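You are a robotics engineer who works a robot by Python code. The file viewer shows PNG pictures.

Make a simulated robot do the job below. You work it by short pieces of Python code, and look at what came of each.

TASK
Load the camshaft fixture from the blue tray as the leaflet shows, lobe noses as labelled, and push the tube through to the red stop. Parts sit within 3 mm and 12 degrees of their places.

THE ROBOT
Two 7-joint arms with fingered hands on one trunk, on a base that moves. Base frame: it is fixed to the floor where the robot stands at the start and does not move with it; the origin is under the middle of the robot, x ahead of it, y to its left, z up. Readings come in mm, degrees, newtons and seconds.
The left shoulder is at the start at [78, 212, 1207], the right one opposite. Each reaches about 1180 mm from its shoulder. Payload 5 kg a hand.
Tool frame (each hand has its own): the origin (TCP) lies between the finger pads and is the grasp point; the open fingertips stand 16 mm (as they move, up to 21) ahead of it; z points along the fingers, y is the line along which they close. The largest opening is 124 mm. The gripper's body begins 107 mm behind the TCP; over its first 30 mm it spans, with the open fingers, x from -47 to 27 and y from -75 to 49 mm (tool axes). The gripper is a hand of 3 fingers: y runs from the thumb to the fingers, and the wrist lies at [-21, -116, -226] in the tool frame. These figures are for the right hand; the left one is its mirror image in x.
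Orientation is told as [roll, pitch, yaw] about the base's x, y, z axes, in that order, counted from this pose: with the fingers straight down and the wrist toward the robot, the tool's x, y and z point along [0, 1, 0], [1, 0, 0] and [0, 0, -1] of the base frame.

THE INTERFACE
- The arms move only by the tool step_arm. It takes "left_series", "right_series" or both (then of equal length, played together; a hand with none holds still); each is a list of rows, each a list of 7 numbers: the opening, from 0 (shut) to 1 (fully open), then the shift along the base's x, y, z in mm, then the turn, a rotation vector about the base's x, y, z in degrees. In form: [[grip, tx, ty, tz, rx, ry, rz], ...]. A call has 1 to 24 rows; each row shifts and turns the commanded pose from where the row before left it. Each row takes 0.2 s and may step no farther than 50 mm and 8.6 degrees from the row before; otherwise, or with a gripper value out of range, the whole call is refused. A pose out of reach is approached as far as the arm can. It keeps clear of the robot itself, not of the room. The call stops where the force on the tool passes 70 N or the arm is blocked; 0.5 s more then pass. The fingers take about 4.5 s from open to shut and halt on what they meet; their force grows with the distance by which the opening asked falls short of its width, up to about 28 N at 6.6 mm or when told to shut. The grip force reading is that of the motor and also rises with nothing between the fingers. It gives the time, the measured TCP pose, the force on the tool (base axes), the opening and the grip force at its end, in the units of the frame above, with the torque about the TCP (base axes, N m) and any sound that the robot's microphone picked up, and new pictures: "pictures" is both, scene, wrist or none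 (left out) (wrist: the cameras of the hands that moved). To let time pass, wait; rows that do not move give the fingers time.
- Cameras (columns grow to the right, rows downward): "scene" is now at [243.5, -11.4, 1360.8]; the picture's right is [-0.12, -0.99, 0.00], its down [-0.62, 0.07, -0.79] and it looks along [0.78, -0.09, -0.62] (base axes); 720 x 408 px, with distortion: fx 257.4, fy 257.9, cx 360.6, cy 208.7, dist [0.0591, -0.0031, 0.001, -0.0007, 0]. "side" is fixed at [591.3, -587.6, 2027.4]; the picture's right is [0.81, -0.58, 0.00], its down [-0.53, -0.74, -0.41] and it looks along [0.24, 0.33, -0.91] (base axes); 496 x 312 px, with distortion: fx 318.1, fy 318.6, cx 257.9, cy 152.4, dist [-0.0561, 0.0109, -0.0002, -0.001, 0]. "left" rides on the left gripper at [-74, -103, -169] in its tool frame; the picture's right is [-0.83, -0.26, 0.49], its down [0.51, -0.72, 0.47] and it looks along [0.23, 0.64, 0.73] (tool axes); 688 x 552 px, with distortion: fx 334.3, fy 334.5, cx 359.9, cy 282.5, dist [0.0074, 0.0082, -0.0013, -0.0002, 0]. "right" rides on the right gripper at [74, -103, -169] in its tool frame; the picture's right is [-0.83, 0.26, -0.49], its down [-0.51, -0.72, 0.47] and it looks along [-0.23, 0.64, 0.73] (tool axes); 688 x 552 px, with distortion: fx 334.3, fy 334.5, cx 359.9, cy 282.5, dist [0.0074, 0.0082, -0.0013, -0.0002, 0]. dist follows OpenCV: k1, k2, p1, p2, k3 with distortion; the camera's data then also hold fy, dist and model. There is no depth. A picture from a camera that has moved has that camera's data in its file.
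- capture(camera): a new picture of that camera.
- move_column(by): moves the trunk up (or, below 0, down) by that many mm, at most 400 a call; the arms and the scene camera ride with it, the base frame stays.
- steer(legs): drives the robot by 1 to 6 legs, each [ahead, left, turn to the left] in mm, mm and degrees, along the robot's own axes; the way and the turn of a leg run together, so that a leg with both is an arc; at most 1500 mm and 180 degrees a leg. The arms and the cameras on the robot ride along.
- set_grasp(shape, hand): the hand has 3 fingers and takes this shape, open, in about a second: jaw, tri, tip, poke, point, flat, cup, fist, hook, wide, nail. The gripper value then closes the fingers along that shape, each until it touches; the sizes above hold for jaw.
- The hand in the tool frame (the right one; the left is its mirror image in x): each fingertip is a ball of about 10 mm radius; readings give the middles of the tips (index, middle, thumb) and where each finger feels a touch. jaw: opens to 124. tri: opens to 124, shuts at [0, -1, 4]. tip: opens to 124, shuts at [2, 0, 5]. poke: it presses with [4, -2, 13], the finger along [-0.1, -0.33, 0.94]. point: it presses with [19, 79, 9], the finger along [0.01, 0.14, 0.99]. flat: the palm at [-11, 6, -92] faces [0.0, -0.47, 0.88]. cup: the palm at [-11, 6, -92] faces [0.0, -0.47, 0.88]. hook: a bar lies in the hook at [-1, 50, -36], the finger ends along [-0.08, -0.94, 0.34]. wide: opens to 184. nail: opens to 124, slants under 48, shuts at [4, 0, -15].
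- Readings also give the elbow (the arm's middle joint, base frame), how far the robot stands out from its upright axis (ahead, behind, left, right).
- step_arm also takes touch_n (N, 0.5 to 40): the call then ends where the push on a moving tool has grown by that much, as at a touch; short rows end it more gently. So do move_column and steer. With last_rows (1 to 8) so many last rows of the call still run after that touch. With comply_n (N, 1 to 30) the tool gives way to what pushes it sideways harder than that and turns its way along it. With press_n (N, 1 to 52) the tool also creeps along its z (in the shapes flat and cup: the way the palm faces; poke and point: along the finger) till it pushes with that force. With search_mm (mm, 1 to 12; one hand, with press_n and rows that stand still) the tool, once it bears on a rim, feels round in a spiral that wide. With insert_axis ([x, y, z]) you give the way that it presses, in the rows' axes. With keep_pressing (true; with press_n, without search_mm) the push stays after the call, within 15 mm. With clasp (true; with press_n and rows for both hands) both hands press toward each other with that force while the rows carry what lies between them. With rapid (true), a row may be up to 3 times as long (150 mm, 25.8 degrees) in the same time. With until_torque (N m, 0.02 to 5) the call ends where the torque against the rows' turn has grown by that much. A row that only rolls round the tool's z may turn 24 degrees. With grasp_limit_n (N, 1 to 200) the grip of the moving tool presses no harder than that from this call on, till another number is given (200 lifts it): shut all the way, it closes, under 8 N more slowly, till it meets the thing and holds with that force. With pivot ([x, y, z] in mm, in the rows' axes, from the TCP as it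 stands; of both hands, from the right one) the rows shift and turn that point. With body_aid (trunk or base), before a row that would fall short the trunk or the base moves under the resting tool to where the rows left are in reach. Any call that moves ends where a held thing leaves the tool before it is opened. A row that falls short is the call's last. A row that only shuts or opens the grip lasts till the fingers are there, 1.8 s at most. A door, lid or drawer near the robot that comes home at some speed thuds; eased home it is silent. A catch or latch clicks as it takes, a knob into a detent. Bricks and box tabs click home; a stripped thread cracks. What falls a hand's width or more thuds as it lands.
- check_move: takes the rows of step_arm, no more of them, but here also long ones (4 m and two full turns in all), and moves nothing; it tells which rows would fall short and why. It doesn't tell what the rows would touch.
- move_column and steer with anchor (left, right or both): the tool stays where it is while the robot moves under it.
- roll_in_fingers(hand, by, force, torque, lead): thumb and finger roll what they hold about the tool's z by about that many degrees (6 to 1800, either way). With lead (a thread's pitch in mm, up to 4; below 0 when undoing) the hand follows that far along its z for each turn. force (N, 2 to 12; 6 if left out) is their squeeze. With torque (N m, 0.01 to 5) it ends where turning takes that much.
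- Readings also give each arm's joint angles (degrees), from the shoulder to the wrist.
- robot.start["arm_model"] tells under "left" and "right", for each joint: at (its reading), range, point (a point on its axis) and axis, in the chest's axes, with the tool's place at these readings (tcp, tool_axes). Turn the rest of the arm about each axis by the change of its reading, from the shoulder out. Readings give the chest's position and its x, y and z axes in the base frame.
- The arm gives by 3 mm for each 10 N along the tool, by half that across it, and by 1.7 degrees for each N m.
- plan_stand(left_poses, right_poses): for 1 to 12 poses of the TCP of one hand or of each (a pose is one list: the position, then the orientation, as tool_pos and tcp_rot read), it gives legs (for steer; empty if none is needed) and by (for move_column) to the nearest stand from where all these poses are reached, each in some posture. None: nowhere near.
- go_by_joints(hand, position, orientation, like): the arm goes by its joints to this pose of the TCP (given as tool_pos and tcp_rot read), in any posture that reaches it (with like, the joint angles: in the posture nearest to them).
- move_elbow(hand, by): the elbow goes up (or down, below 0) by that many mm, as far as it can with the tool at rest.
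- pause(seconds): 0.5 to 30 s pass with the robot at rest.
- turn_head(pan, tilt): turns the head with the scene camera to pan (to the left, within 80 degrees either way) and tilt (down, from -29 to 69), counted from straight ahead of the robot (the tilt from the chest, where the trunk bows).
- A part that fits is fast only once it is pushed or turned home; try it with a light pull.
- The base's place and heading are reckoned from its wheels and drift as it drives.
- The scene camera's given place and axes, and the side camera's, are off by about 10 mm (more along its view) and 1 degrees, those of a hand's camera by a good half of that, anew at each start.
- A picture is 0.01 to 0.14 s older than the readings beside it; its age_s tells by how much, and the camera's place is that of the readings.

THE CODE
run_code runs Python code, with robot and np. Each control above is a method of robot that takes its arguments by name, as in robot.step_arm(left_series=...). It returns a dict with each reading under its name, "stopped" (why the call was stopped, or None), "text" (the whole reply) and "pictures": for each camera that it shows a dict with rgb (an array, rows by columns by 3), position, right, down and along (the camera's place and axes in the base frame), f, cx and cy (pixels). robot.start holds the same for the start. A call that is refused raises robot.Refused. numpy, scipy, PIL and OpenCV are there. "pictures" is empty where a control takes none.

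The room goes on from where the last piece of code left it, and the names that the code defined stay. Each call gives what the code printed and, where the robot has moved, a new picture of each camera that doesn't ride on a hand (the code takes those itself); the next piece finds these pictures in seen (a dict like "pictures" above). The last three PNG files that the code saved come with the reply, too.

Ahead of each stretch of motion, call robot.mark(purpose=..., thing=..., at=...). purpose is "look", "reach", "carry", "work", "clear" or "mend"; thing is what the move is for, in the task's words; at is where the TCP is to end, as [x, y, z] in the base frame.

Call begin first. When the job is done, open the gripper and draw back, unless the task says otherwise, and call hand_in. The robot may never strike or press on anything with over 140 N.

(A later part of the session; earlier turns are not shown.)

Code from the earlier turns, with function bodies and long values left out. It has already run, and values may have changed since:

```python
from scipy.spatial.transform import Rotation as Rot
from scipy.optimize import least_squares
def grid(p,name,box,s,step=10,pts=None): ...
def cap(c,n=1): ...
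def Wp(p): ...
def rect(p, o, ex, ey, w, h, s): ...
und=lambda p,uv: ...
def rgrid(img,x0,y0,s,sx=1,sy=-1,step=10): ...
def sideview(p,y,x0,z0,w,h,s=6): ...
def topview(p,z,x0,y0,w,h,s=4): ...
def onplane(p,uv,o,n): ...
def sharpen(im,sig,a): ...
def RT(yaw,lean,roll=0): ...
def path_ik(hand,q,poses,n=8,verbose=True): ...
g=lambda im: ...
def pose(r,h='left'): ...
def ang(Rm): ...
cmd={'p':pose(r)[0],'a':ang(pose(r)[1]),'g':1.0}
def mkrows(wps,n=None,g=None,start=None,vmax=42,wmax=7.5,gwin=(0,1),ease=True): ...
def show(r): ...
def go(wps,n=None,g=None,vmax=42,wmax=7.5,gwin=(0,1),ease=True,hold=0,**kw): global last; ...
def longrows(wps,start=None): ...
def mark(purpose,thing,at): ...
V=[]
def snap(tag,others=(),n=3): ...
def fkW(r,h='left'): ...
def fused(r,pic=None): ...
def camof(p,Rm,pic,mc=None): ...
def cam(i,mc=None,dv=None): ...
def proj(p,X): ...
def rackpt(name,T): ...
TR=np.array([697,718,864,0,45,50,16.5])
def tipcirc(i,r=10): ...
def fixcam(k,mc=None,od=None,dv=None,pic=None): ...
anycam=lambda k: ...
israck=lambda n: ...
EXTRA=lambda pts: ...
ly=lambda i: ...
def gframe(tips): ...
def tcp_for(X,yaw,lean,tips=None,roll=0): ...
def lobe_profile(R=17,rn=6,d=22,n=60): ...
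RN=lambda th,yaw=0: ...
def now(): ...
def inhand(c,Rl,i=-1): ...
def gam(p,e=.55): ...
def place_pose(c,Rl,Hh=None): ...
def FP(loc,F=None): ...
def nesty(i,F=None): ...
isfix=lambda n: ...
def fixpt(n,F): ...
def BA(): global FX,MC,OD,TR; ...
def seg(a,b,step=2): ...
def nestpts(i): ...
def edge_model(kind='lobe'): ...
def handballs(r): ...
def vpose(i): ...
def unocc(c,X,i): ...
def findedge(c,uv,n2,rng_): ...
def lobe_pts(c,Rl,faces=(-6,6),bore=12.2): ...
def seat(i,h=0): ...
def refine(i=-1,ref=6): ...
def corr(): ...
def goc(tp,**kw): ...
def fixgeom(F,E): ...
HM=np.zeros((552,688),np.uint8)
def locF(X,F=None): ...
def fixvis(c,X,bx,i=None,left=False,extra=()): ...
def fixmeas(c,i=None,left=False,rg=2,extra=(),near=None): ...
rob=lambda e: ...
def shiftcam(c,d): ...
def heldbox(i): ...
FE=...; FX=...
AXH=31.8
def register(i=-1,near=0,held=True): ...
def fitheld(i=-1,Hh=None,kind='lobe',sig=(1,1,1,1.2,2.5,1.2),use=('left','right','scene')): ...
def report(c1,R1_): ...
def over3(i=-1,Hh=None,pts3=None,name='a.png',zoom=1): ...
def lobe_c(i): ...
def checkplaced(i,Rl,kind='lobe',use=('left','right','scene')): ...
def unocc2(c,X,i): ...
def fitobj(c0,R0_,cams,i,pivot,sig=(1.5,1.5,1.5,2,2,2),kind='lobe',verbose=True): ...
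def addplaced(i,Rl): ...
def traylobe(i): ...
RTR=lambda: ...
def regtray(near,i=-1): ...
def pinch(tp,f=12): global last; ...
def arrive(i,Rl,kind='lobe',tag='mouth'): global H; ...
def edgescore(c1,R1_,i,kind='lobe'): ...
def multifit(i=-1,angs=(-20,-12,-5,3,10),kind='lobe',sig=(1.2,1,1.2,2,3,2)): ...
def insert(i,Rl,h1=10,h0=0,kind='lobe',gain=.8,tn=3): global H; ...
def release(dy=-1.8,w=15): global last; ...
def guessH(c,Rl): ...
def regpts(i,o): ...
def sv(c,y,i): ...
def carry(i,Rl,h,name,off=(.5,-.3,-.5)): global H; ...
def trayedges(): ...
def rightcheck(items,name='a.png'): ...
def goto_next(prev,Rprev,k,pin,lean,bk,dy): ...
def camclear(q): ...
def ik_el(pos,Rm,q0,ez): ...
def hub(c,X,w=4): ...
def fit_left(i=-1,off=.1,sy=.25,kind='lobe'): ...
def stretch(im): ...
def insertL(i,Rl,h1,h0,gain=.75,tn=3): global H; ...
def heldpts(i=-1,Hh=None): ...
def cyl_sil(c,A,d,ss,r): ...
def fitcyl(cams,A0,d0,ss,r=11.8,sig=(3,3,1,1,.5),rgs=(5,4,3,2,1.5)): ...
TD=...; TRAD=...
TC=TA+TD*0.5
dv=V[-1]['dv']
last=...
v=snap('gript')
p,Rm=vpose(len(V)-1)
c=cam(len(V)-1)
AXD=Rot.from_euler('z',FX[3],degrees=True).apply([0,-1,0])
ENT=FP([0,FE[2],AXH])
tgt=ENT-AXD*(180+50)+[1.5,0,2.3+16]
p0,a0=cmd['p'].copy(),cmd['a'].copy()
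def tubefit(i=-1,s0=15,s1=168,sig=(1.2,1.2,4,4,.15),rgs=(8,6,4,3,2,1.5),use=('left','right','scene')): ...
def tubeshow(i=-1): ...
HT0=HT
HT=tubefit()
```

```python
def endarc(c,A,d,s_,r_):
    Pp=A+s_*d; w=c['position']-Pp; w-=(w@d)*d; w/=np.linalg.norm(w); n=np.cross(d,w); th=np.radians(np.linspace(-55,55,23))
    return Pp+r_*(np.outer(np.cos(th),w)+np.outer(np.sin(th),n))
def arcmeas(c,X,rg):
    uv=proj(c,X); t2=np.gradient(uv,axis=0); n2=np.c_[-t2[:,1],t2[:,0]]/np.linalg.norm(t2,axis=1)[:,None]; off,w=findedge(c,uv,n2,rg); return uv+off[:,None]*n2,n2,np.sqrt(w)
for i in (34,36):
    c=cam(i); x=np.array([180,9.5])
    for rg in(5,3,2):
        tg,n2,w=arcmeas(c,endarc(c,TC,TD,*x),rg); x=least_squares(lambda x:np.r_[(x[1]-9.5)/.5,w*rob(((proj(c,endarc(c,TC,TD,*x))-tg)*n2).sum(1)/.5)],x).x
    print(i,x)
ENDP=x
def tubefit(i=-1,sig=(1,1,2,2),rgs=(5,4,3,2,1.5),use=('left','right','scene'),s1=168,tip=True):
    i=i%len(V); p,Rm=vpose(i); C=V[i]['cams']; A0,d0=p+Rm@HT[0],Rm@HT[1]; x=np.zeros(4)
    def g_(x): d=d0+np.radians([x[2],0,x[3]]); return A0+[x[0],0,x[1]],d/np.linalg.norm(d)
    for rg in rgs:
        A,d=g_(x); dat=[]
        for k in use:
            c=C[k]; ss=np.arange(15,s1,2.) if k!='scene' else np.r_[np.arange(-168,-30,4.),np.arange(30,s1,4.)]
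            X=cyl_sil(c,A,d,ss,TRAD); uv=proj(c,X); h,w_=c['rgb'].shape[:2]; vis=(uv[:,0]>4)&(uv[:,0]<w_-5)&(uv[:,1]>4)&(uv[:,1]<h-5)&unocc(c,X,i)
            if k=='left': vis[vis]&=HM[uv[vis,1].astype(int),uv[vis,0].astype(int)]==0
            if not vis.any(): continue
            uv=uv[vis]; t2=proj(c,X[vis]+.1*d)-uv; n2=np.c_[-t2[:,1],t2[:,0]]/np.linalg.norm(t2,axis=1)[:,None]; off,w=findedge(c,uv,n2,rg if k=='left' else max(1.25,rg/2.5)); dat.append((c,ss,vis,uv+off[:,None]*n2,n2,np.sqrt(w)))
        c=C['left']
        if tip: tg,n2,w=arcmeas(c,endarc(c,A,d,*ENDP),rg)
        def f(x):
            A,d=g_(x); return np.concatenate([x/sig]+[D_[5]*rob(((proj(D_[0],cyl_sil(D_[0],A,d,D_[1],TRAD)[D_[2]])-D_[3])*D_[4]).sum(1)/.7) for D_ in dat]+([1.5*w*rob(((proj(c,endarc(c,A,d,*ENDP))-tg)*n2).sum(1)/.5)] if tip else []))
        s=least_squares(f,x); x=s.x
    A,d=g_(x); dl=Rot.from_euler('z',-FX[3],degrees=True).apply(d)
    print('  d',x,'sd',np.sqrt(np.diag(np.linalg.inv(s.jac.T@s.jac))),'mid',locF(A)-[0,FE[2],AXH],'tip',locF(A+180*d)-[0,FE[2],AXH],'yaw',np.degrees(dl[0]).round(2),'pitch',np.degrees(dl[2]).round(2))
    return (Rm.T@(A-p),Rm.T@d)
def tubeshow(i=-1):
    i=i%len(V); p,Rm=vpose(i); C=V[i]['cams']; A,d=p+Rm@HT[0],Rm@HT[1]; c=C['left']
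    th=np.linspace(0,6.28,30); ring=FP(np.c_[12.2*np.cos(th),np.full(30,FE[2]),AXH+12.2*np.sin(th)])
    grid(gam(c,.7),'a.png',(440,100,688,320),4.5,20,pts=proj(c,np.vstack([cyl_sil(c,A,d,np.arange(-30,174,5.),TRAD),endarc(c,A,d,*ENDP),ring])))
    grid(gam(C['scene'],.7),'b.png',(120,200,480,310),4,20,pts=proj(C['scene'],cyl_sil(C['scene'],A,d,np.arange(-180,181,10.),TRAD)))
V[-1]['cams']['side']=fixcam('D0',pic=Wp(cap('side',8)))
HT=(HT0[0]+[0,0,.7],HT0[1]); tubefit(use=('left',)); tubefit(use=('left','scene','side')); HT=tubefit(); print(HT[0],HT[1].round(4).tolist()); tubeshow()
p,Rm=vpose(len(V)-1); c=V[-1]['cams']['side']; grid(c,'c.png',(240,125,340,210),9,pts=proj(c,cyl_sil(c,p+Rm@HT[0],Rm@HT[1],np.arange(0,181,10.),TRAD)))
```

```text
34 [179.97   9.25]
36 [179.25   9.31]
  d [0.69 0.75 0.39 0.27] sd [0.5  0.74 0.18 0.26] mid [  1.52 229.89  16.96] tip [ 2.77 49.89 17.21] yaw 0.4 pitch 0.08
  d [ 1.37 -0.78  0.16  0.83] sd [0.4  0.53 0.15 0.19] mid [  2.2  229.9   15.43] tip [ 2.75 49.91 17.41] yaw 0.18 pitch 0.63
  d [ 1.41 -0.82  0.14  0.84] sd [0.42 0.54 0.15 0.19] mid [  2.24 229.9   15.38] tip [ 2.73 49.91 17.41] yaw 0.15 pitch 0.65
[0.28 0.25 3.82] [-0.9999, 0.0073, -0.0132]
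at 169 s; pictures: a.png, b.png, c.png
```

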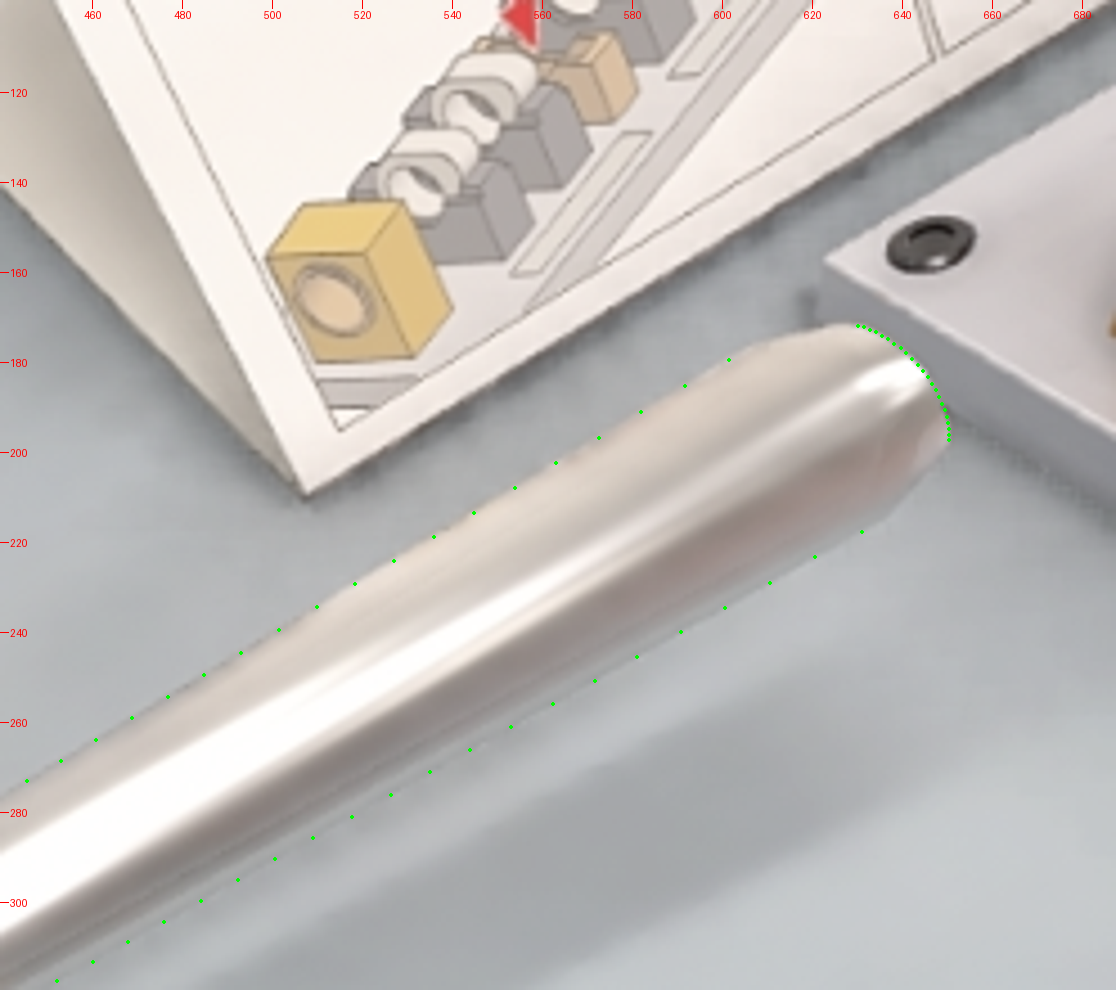

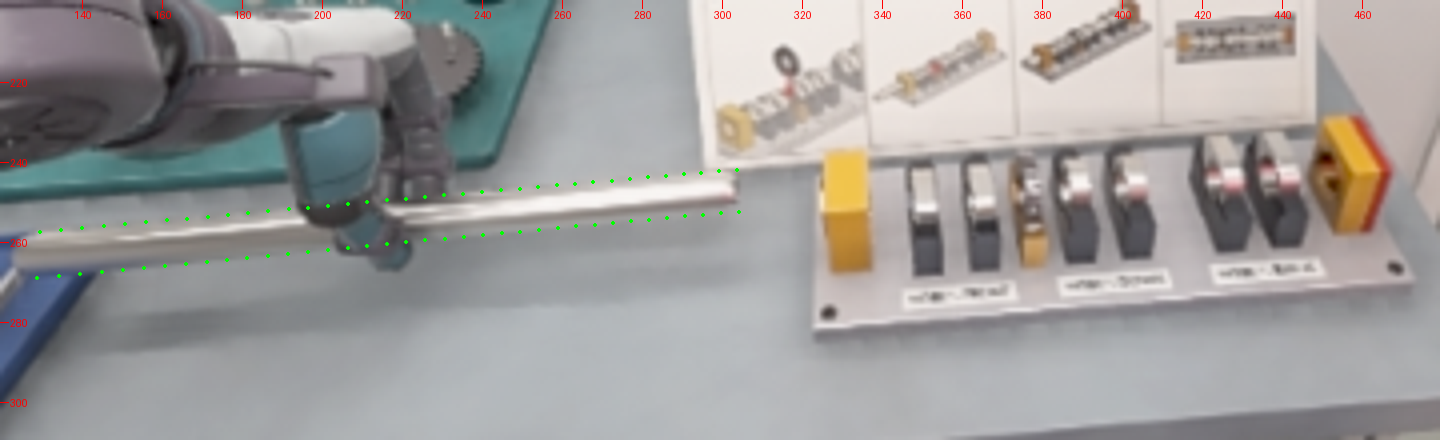

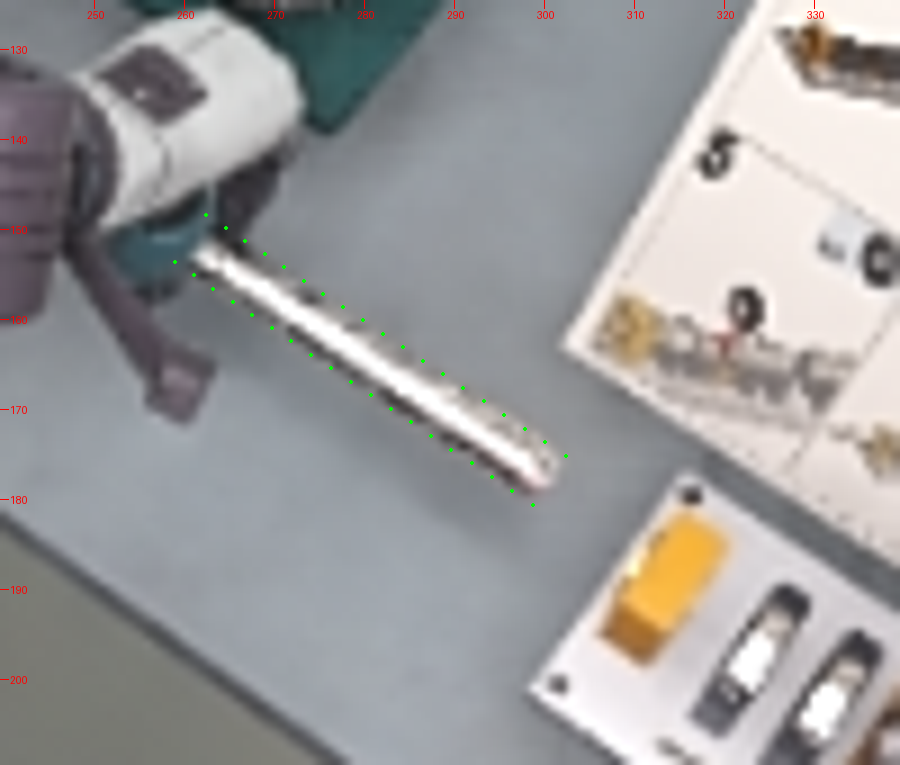

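```python
from PIL import Image
v=V[-1]
Image.fromarray(np.clip(gam(v['left'],.7)['rgb'],0,255).astype(np.uint8)).resize((1376,1104),Image.LANCZOS).save('a.png')
Image.fromarray(np.clip(gam(v['scene'],.7)['rgb'],0,255).astype(np.uint8)).resize((1440,816),Image.LANCZOS).save('b.png')
Image.fromarray(np.clip(gam(v['right'],.7)['rgb'],0,255).astype(np.uint8)).resize((1376,1104),Image.LANCZOS).save('c.png')
print(last['text'])
```

```text
clock: 168.7
left_tool_pos: [896.7, -215.4, 924.4]
left_tcp_rot: [0.1, 0.1, 17.2]
left_wrist_force: [0.3, -0.7, -6.6]
left_ft_torque: [0.02, -0.01, 0.03]
left_opening: 16.7
left_grasp_force: 25.2
left_shape: jaw
left_fingertips: [[-8.4, 18.4, 5.8], [14.9, 18.4, 4.6], [0.2, -19.6, 2.6]]
left_touch: [[-8.0, 11.1, 4.1], [15.0, 10.8, 3.6], [0.5, -13.0, 3.7]]
left_joint angles: [124.0, 64.7, -102.2, 124.3, 52.1, -65.4, 69.1]
left_elbow: [429.3, 36.1, 1214.1]
right_tool_pos: [994.8, -754.4, 1196.5]
right_tcp_rot: [0.0, -0.1, 17.9]
right_wrist_force: [-0.2, 0.0, 0.2]
right_ft_torque: [-0.01, 0.04, 0.01]
right_opening: 123.6
right_grasp_force: 0.1
right_shape: jaw
right_fingertips: [[9.9, 70.3, 3.5], [-15.9, 71.5, 4.4], [-0.3, -72.0, 2.5]]
right_joint angles: [98.6, 59.8, -31.1, 126.4, -108.6, 108.2, -130.5]
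right_elbow: [823.7, -1143.9, 1139.9]
left joints allow a turn about the tool's z of: [220.0, -110.0]
trunk travel left (down, up): [-401.0, 163.0]
robot x, y, heading: [322.8, -655.4, 17.8]
stands out: [750.0, 271.0, 713.0, 711.0]
chest position: [382.4, -641.7, 1212.9]
chest axes: [[0.8261, 0.2654, -0.497], [-0.306, 0.952, -0.0002], [0.4732, 0.1522, 0.8677]]
head pan, tilt: [-6.7, 38.3]
at 169 s; pictures: a.png, b.png, c.png
```

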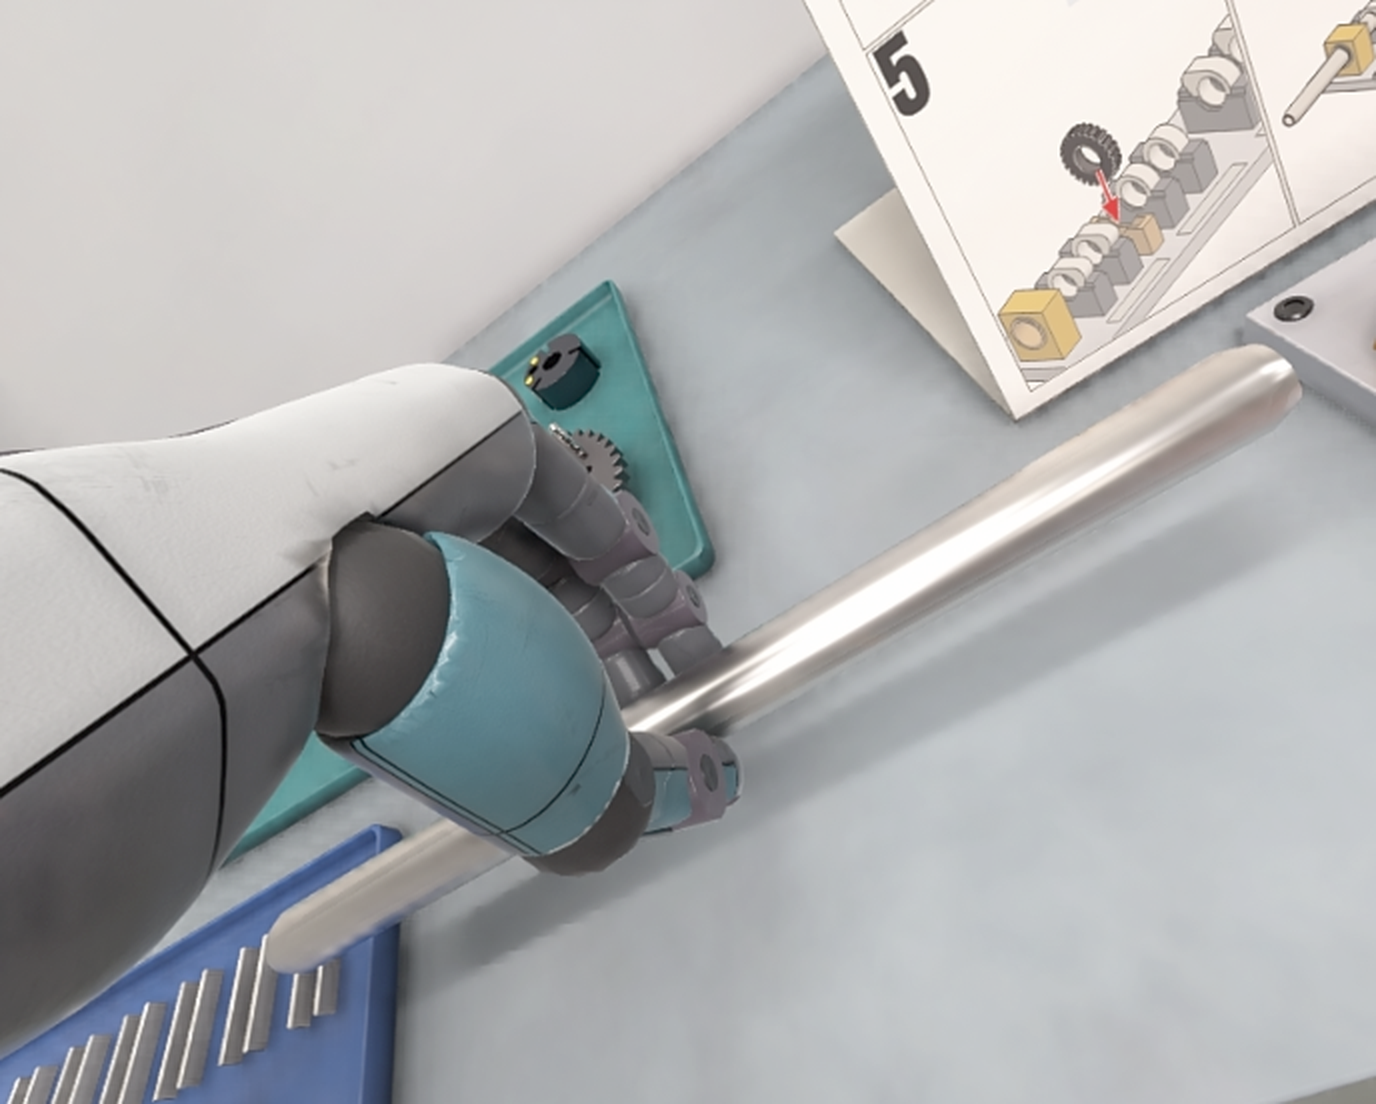

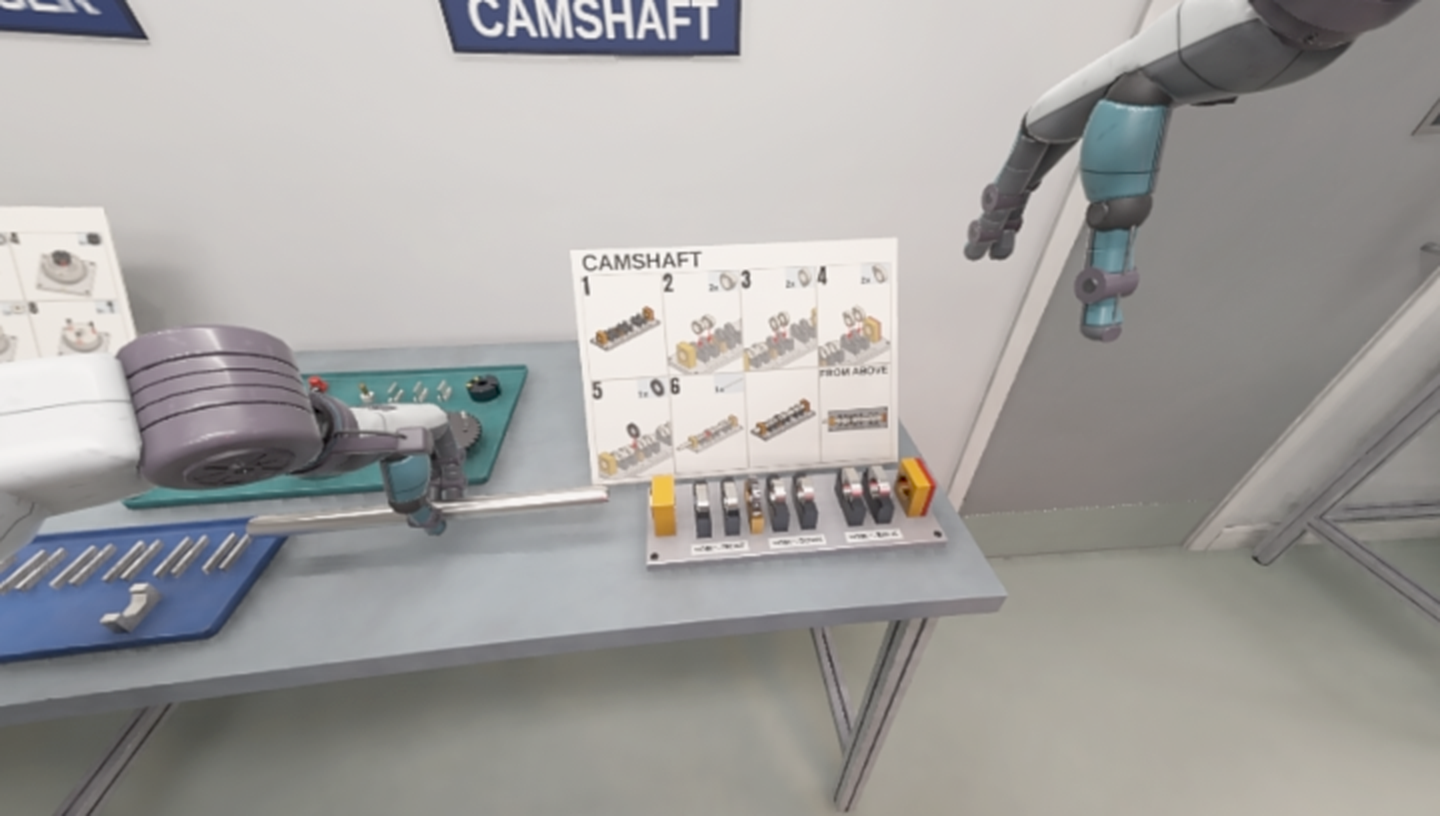

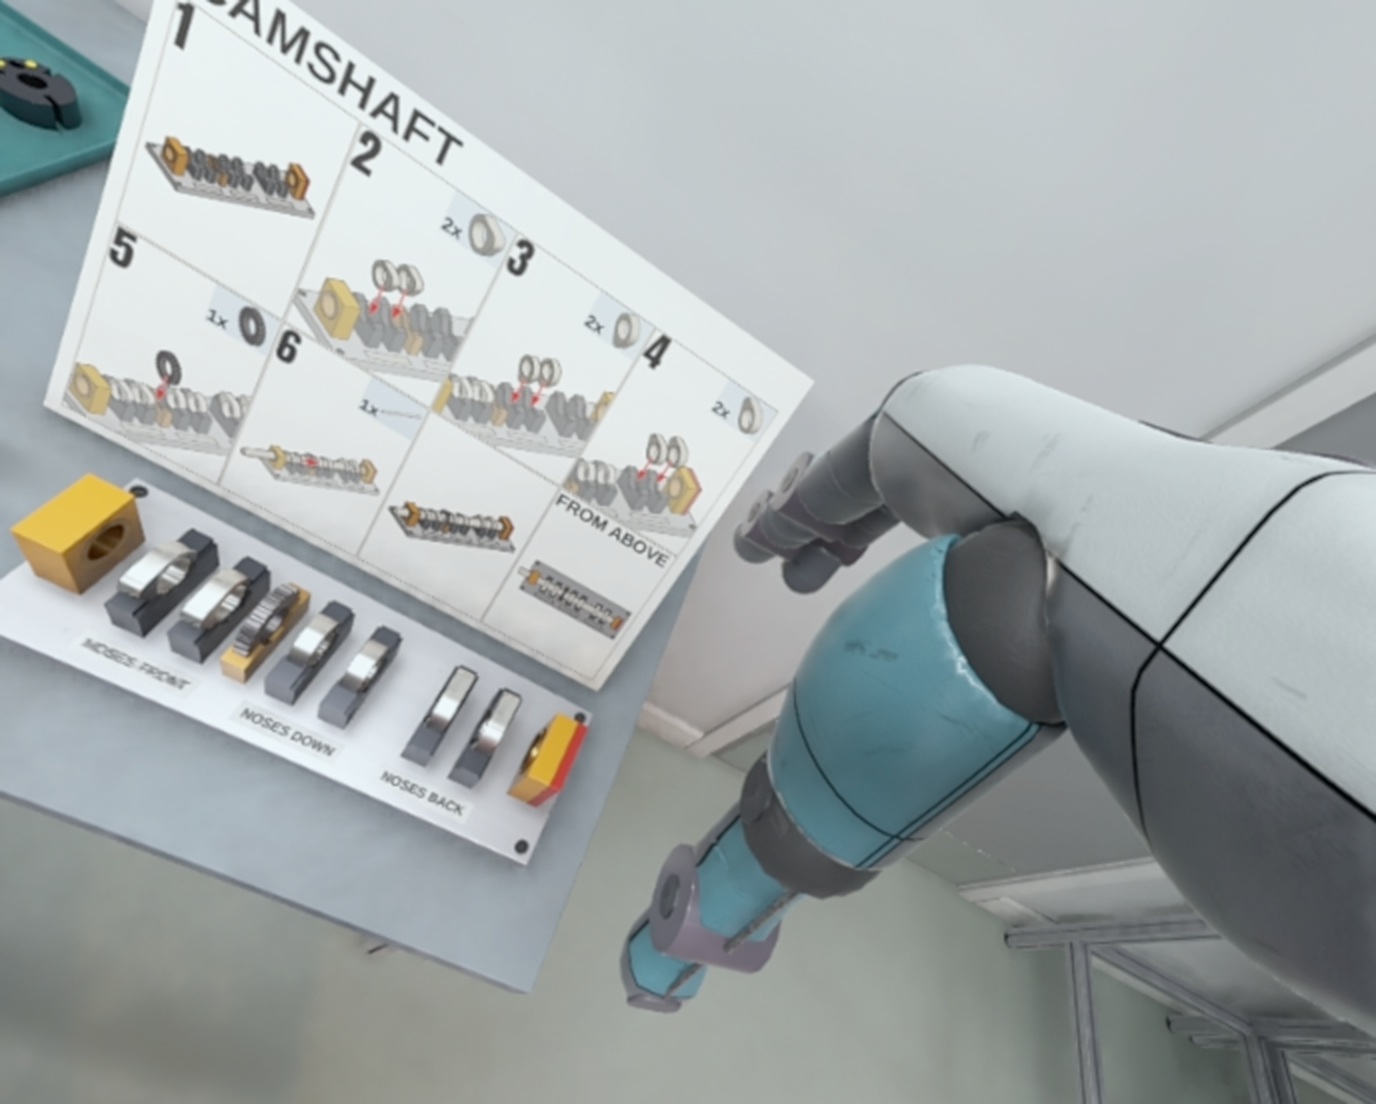

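```python
p,Rm=vpose(len(V)-1)
print('vpose',p,ang(Rm))
d_now=Rm@HT[1]
for a in [(1,0,0),(0,0,1)]:
    d2=RT(*(ang(Rm)+a))@HT[1]; print(a,np.degrees(d2-d_now))
tp=cmd['p']+np.array([-2.3,0,-16.4])+41*AXD
# choose roll sign that lowers the tip by 0.3 deg
s=np.degrees((RT(*(ang(Rm)+(0,0,1)))@HT[1]-d_now)[2]); sy=np.degrees((RT(*(ang(Rm)+(1,0,0)))@HT[1]-d_now)[0])
ta=cmd['a']+np.array([-0.15/sy,0,-0.3/s])
print(tp,ta)
print(robot.check_move(left_series=longrows([(tp,ta),(tp+80*AXD,ta),(tp+161*AXD,ta)]))['text'])
mark('carry','tube',tp)
go([(tp+np.array([0.3,14,2.5]),ta),(tp,ta)],n=6,hold=1)
snap('tube2',['right','scene'],6); register(near=50,held=False)
HTw=tubefit(use=('left',)); HT=tubefit(); tubeshow(); print(HT)
```

```text
vpose [681.06 243.   924.95] [-0.73 -0.04  0.11]
(1, 0, 0) [1. 0. 0.]
(0, 0, 1) [ 0. -0. -1.]
[677.93 202.41 907.65] [-0.29 -0.08  0.36]
every row is in reach
left fingertips at the last pose, as now bent (base frame): [[973.0, -411.0, 902.0], [967.0, -389.0, 903.0], [935.0, -415.0, 905.0]]
t 171.1 stop None | p [675.88 202.58 907.9 ] a [-0.6   0.09  0.5 ] | cmd [677.93 202.41 907.65] [-0.29 -0.08  0.36] | F [-0.32  0.31 -6.6 ] T [-0.01 -0.02 -0.01] open 16.7 gf 24.9
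   tips [[-8.4, 18.4, 5.8], [14.9, 18.4, 4.6], [0.2, -19.6, 2.6]] q [121.8, 59.9, -102.5, 124.9, 48.6, -67.8, 74.7] elbow [ 350.  605. 1207.] chest z 1214.9
    left_touch : [[-7.5, 11.2, 4.3], [14.8, 10.8, 3.8], [0.6, -11.6, 3.2]]
    left joints allow a turn about the tool's z of : [230.0, -100.0]
view 38 tube2
  reg left [ 0.42 -0.47  0.18  0.09 -0.11  0.01] 49
  reg right [ 0.04  0.45 -0.32 -0.04 -0.03  0.  ] 850
  reg scene [ 0.03  0.1  -0.19  0.02  0.04  0.02] 812
  d [-0.13 -0.36  0.14 -0.03] sd [0.43 0.72 0.16 0.26] mid [ -1.01 188.97  -2.22] tip [ 0.03  8.97 -1.77] yaw 0.33 pitch 0.14
  d [-0.19 -0.23  0.17 -0.07] sd [0.36 0.53 0.13 0.19] mid [ -1.08 188.97  -2.09] tip [ 0.04  8.97 -1.78] yaw 0.36 pitch 0.1
(array([0.27, 0.06, 4.05]), array([-1.  ,  0.01, -0.01]))
at 171 s; pictures: scene, side, a.png, b.png
```

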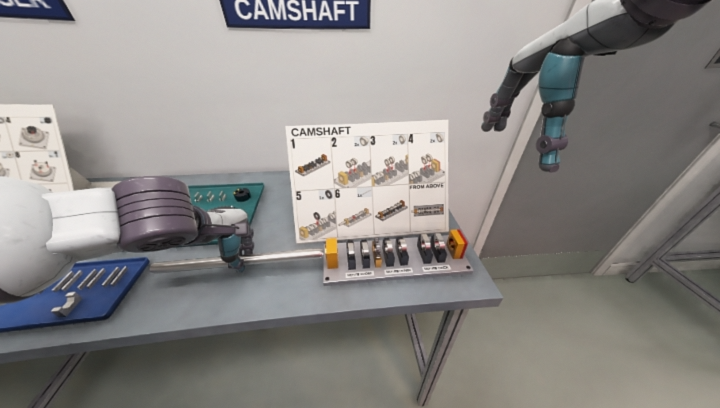

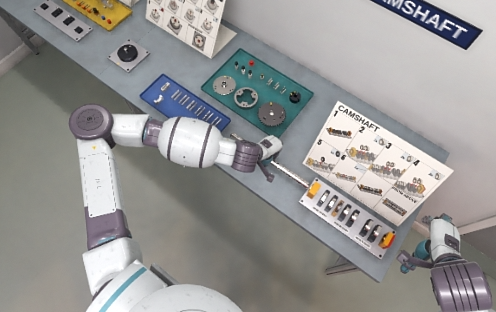

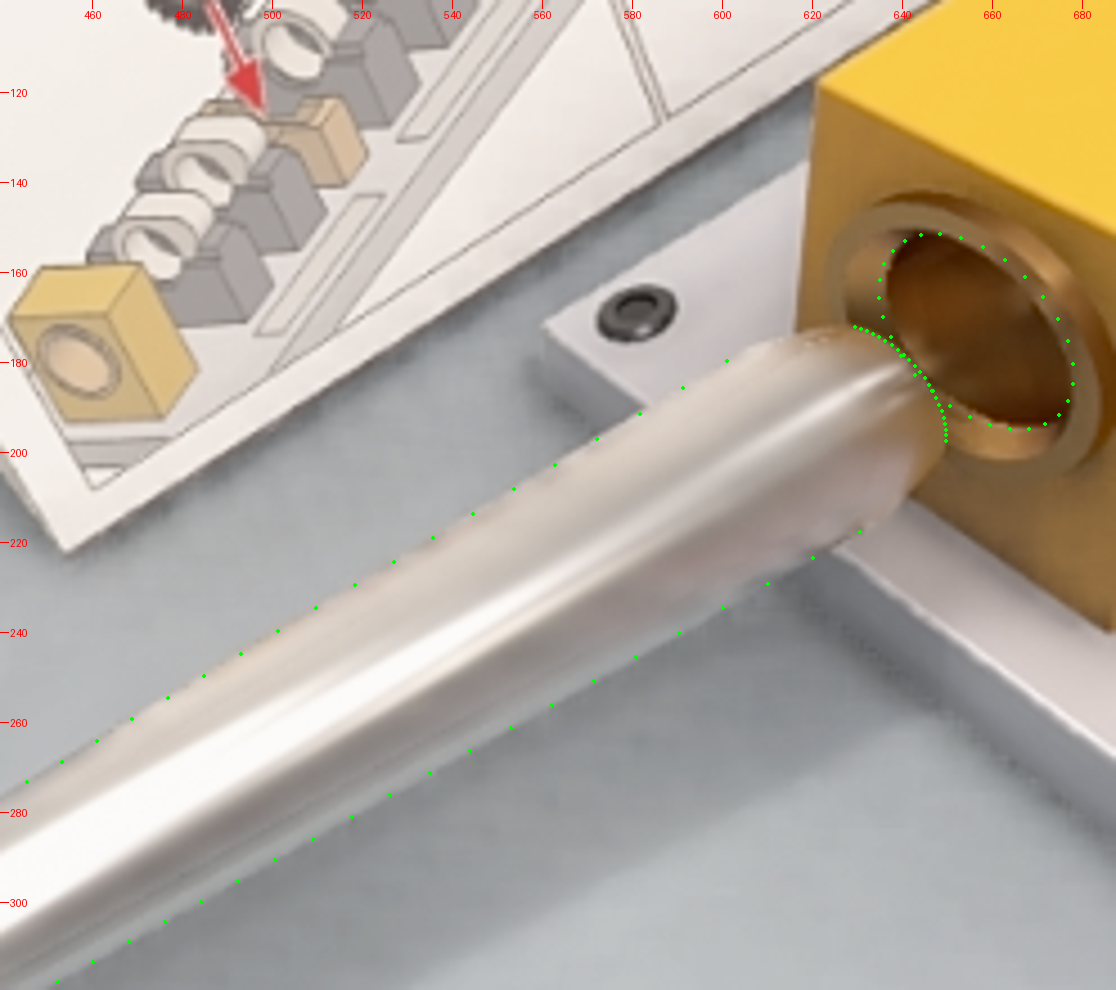

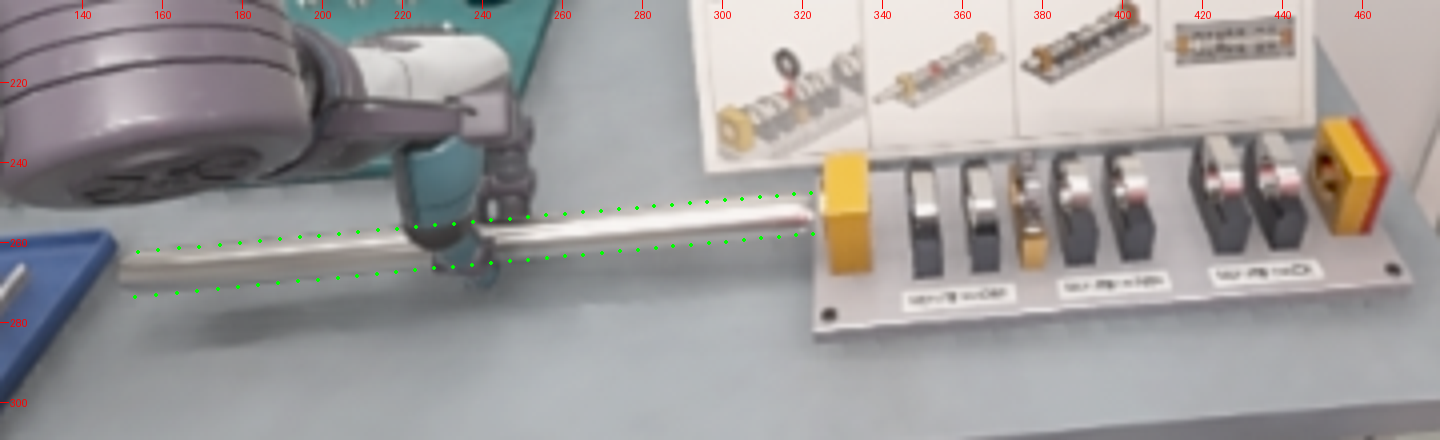

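```python
p1=cmd['p']+np.array([0.8,0,2.0]); a1=cmd['a']+np.array([-0.28,0,0.05])
mark('work','tube',p1+160*AXD)
go([(p1+6*AXD,a1),(p1+50*AXD,a1)],n=11,touch_n=8,hold=0)
snap('tube3',['right','scene'],6); register(near=50,held=False)
HTw=tubefit(use=('left',),s1=132,tip=False); HTn=tubefit(s1=132,tip=False)
def sv(c,name,box=None,s=2,g_=.7):
    im=Image.fromarray(np.clip(gam(c,g_)['rgb'],0,255).astype(np.uint8))
    if box: im=im.crop(box)
    im.resize((int(im.width*s),int(im.height*s)),Image.LANCZOS).save(name)
sv(V[-1]['left'],'a.png',(300,0,688,440),2.6); sv(V[-1]['right'],'b.png',(0,220,310,440),4)
```

```text
t 173.9 stop None | p [677.63 153.71 907.9 ] a [-0.7  0.1  0.4] | cmd [678.33 152.41 909.65] [-0.57 -0.08  0.41] | F [ 0.2  -1.33 -6.5 ] T [-0.01  0.03  0.01] open 16.7 gf 25.0
   tips [[-8.4, 18.4, 5.8], [16.1, 17.9, 5.9], [0.2, -19.6, 2.6]] q [121.6, 54.1, -101.8, 124.8, 48.2, -71.3, 79.3] elbow [ 387.  575. 1212.] chest z 1215.4
    left_touch : [[-7.5, 10.7, 2.8], [16.3, 10.7, 2.9], [0.0, -11.9, 2.9]]
    left joints allow a turn about the tool's z of : [230.0, -100.0]
view 39 tube3
  reg left [ 0.47 -1.13 -0.48 -0.02  0.06 -0.05] 146
  reg right [ 0.02  0.24 -0.24 -0.03 -0.03 -0.  ] 848
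  reg scene [ 0.04  0.06 -0.4   0.02  0.07  0.03] 790
  d [ 0.06 -0.29 -0.48  0.49] sd [0.47 0.77 0.38 0.64] mid [  0.26 139.36  -0.82] tip [ -0.51 -40.62   1.61] yaw -0.25 pitch 0.77
  d [-0.42  0.86 -0.24 -0.11] sd [0.41 0.57 0.26 0.37] mid [ -0.22 139.35   0.34] tip [ -0.25 -40.65   0.87] yaw -0.01 pitch 0.17
at 174 s; pictures: scene, side, a.png, b.png
```

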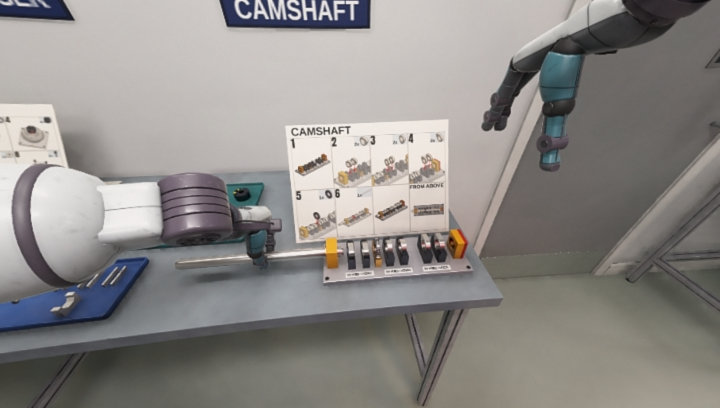

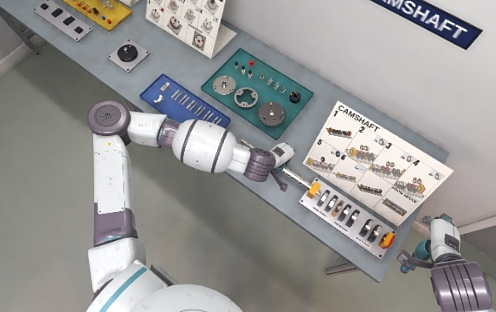

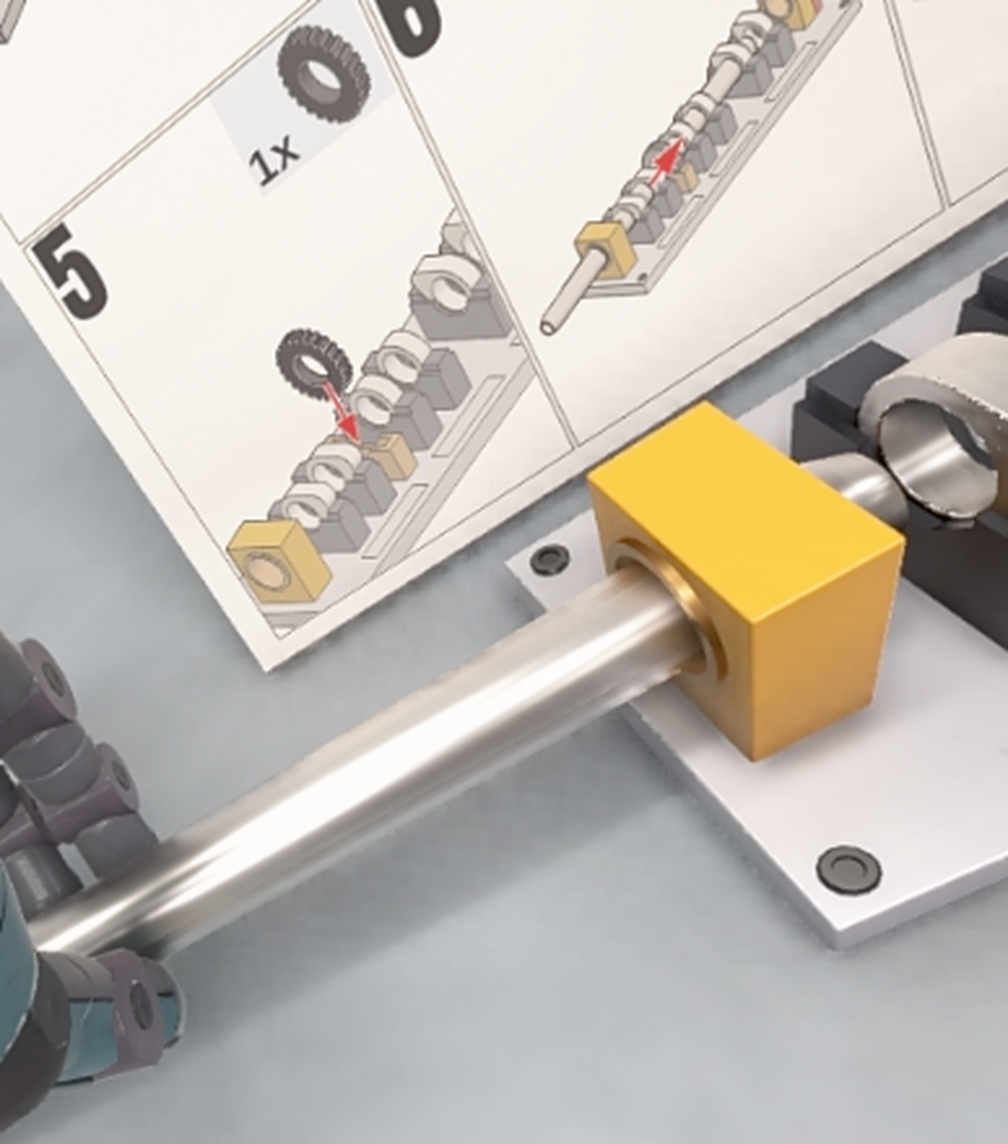

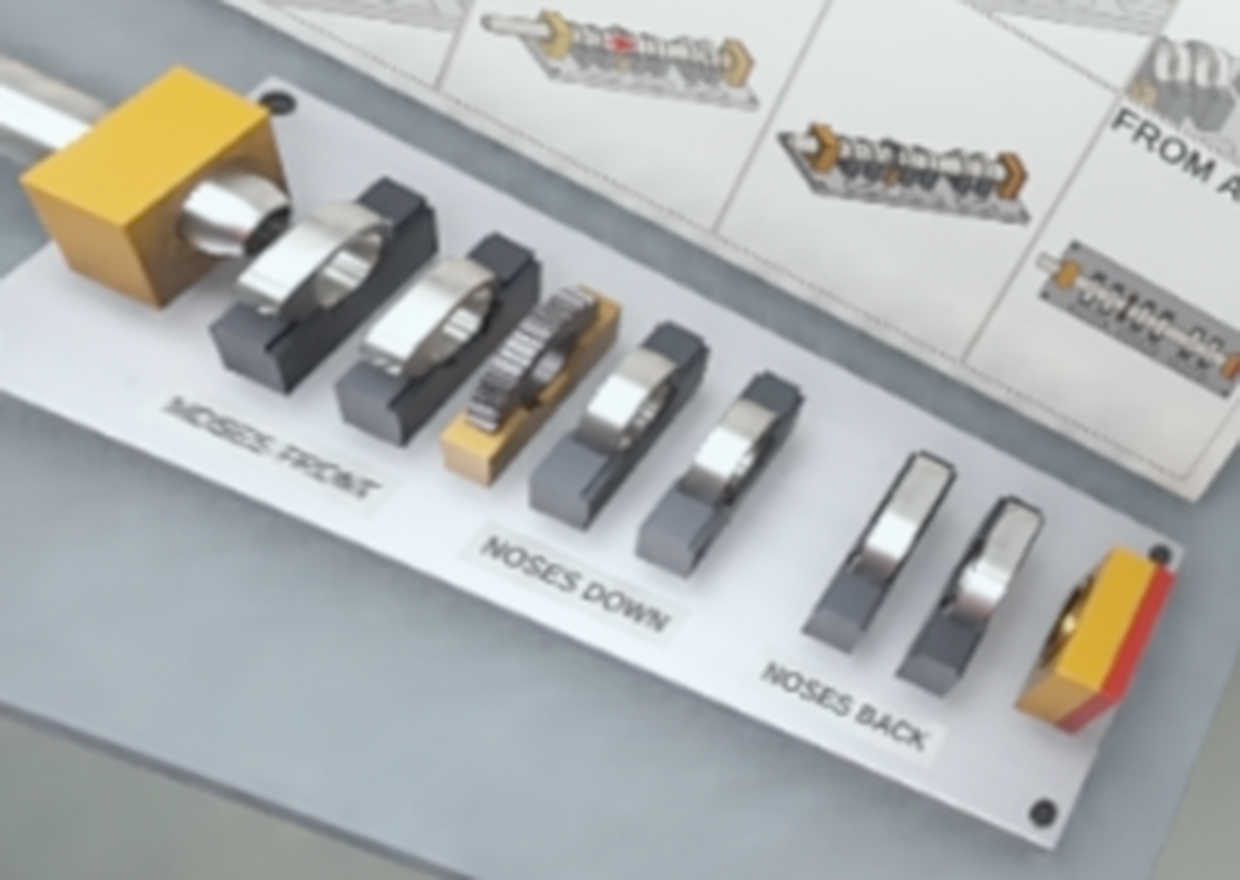

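```python
p2=cmd['p'].copy(); a2=cmd['a'].copy()
go([(p2+64*AXD,a2)],n=14,touch_n=8,ease=False)
snap('tube4',['right','scene'],6); register(near=50,held=False)
HTn=tubefit(s1=68,tip=False)
sv(V[-1]['left'],'a.png',(300,0,688,440),2.6); sv(V[-1]['right'],'b.png',(0,220,310,440),4)
```

```text
t 177.2 stop None | p [678.79  88.64 910.3 ] a [-0.7   0.09  0.5 ] | cmd [677.81  88.41 909.65] [-0.57 -0.08  0.41] | F [ 0.35  0.1  -7.6 ] T [-0.06 -0.02 -0.05] open 16.7 gf 25.1
   tips [[-8.4, 18.4, 5.8], [16.1, 17.9, 5.9], [0.2, -19.6, 2.6]] q [120.8, 46.1, -100.6, 123.5, 47.8, -75.7, 84.5] elbow [ 434.  526. 1204.] chest z 1214.9
    left_touch : [[-8.8, 11.4, 3.0], [16.6, 11.3, 2.0], [0.8, -13.1, 2.4]]
    left joints allow a turn about the tool's z of : [240.0, -90.0]
view 40 tube4
  reg left [ 0.06 -0.53 -1.73 -0.03  0.01  0.02] 274
  reg right [ 0.09  0.18 -0.37 -0.05 -0.03 -0.01] 847
  reg scene [ 0.06  0.01 -0.54  0.02  0.09  0.03] 781
  d [-0.   -1.05 -1.58  2.95] sd [0.49 0.59 0.59 0.67] mid [ 1.17 74.56 -1.79] tip [  -2.87 -105.11    8.21] yaw -1.29 pitch 3.18
at 177 s; pictures: scene, side, a.png, b.png
```

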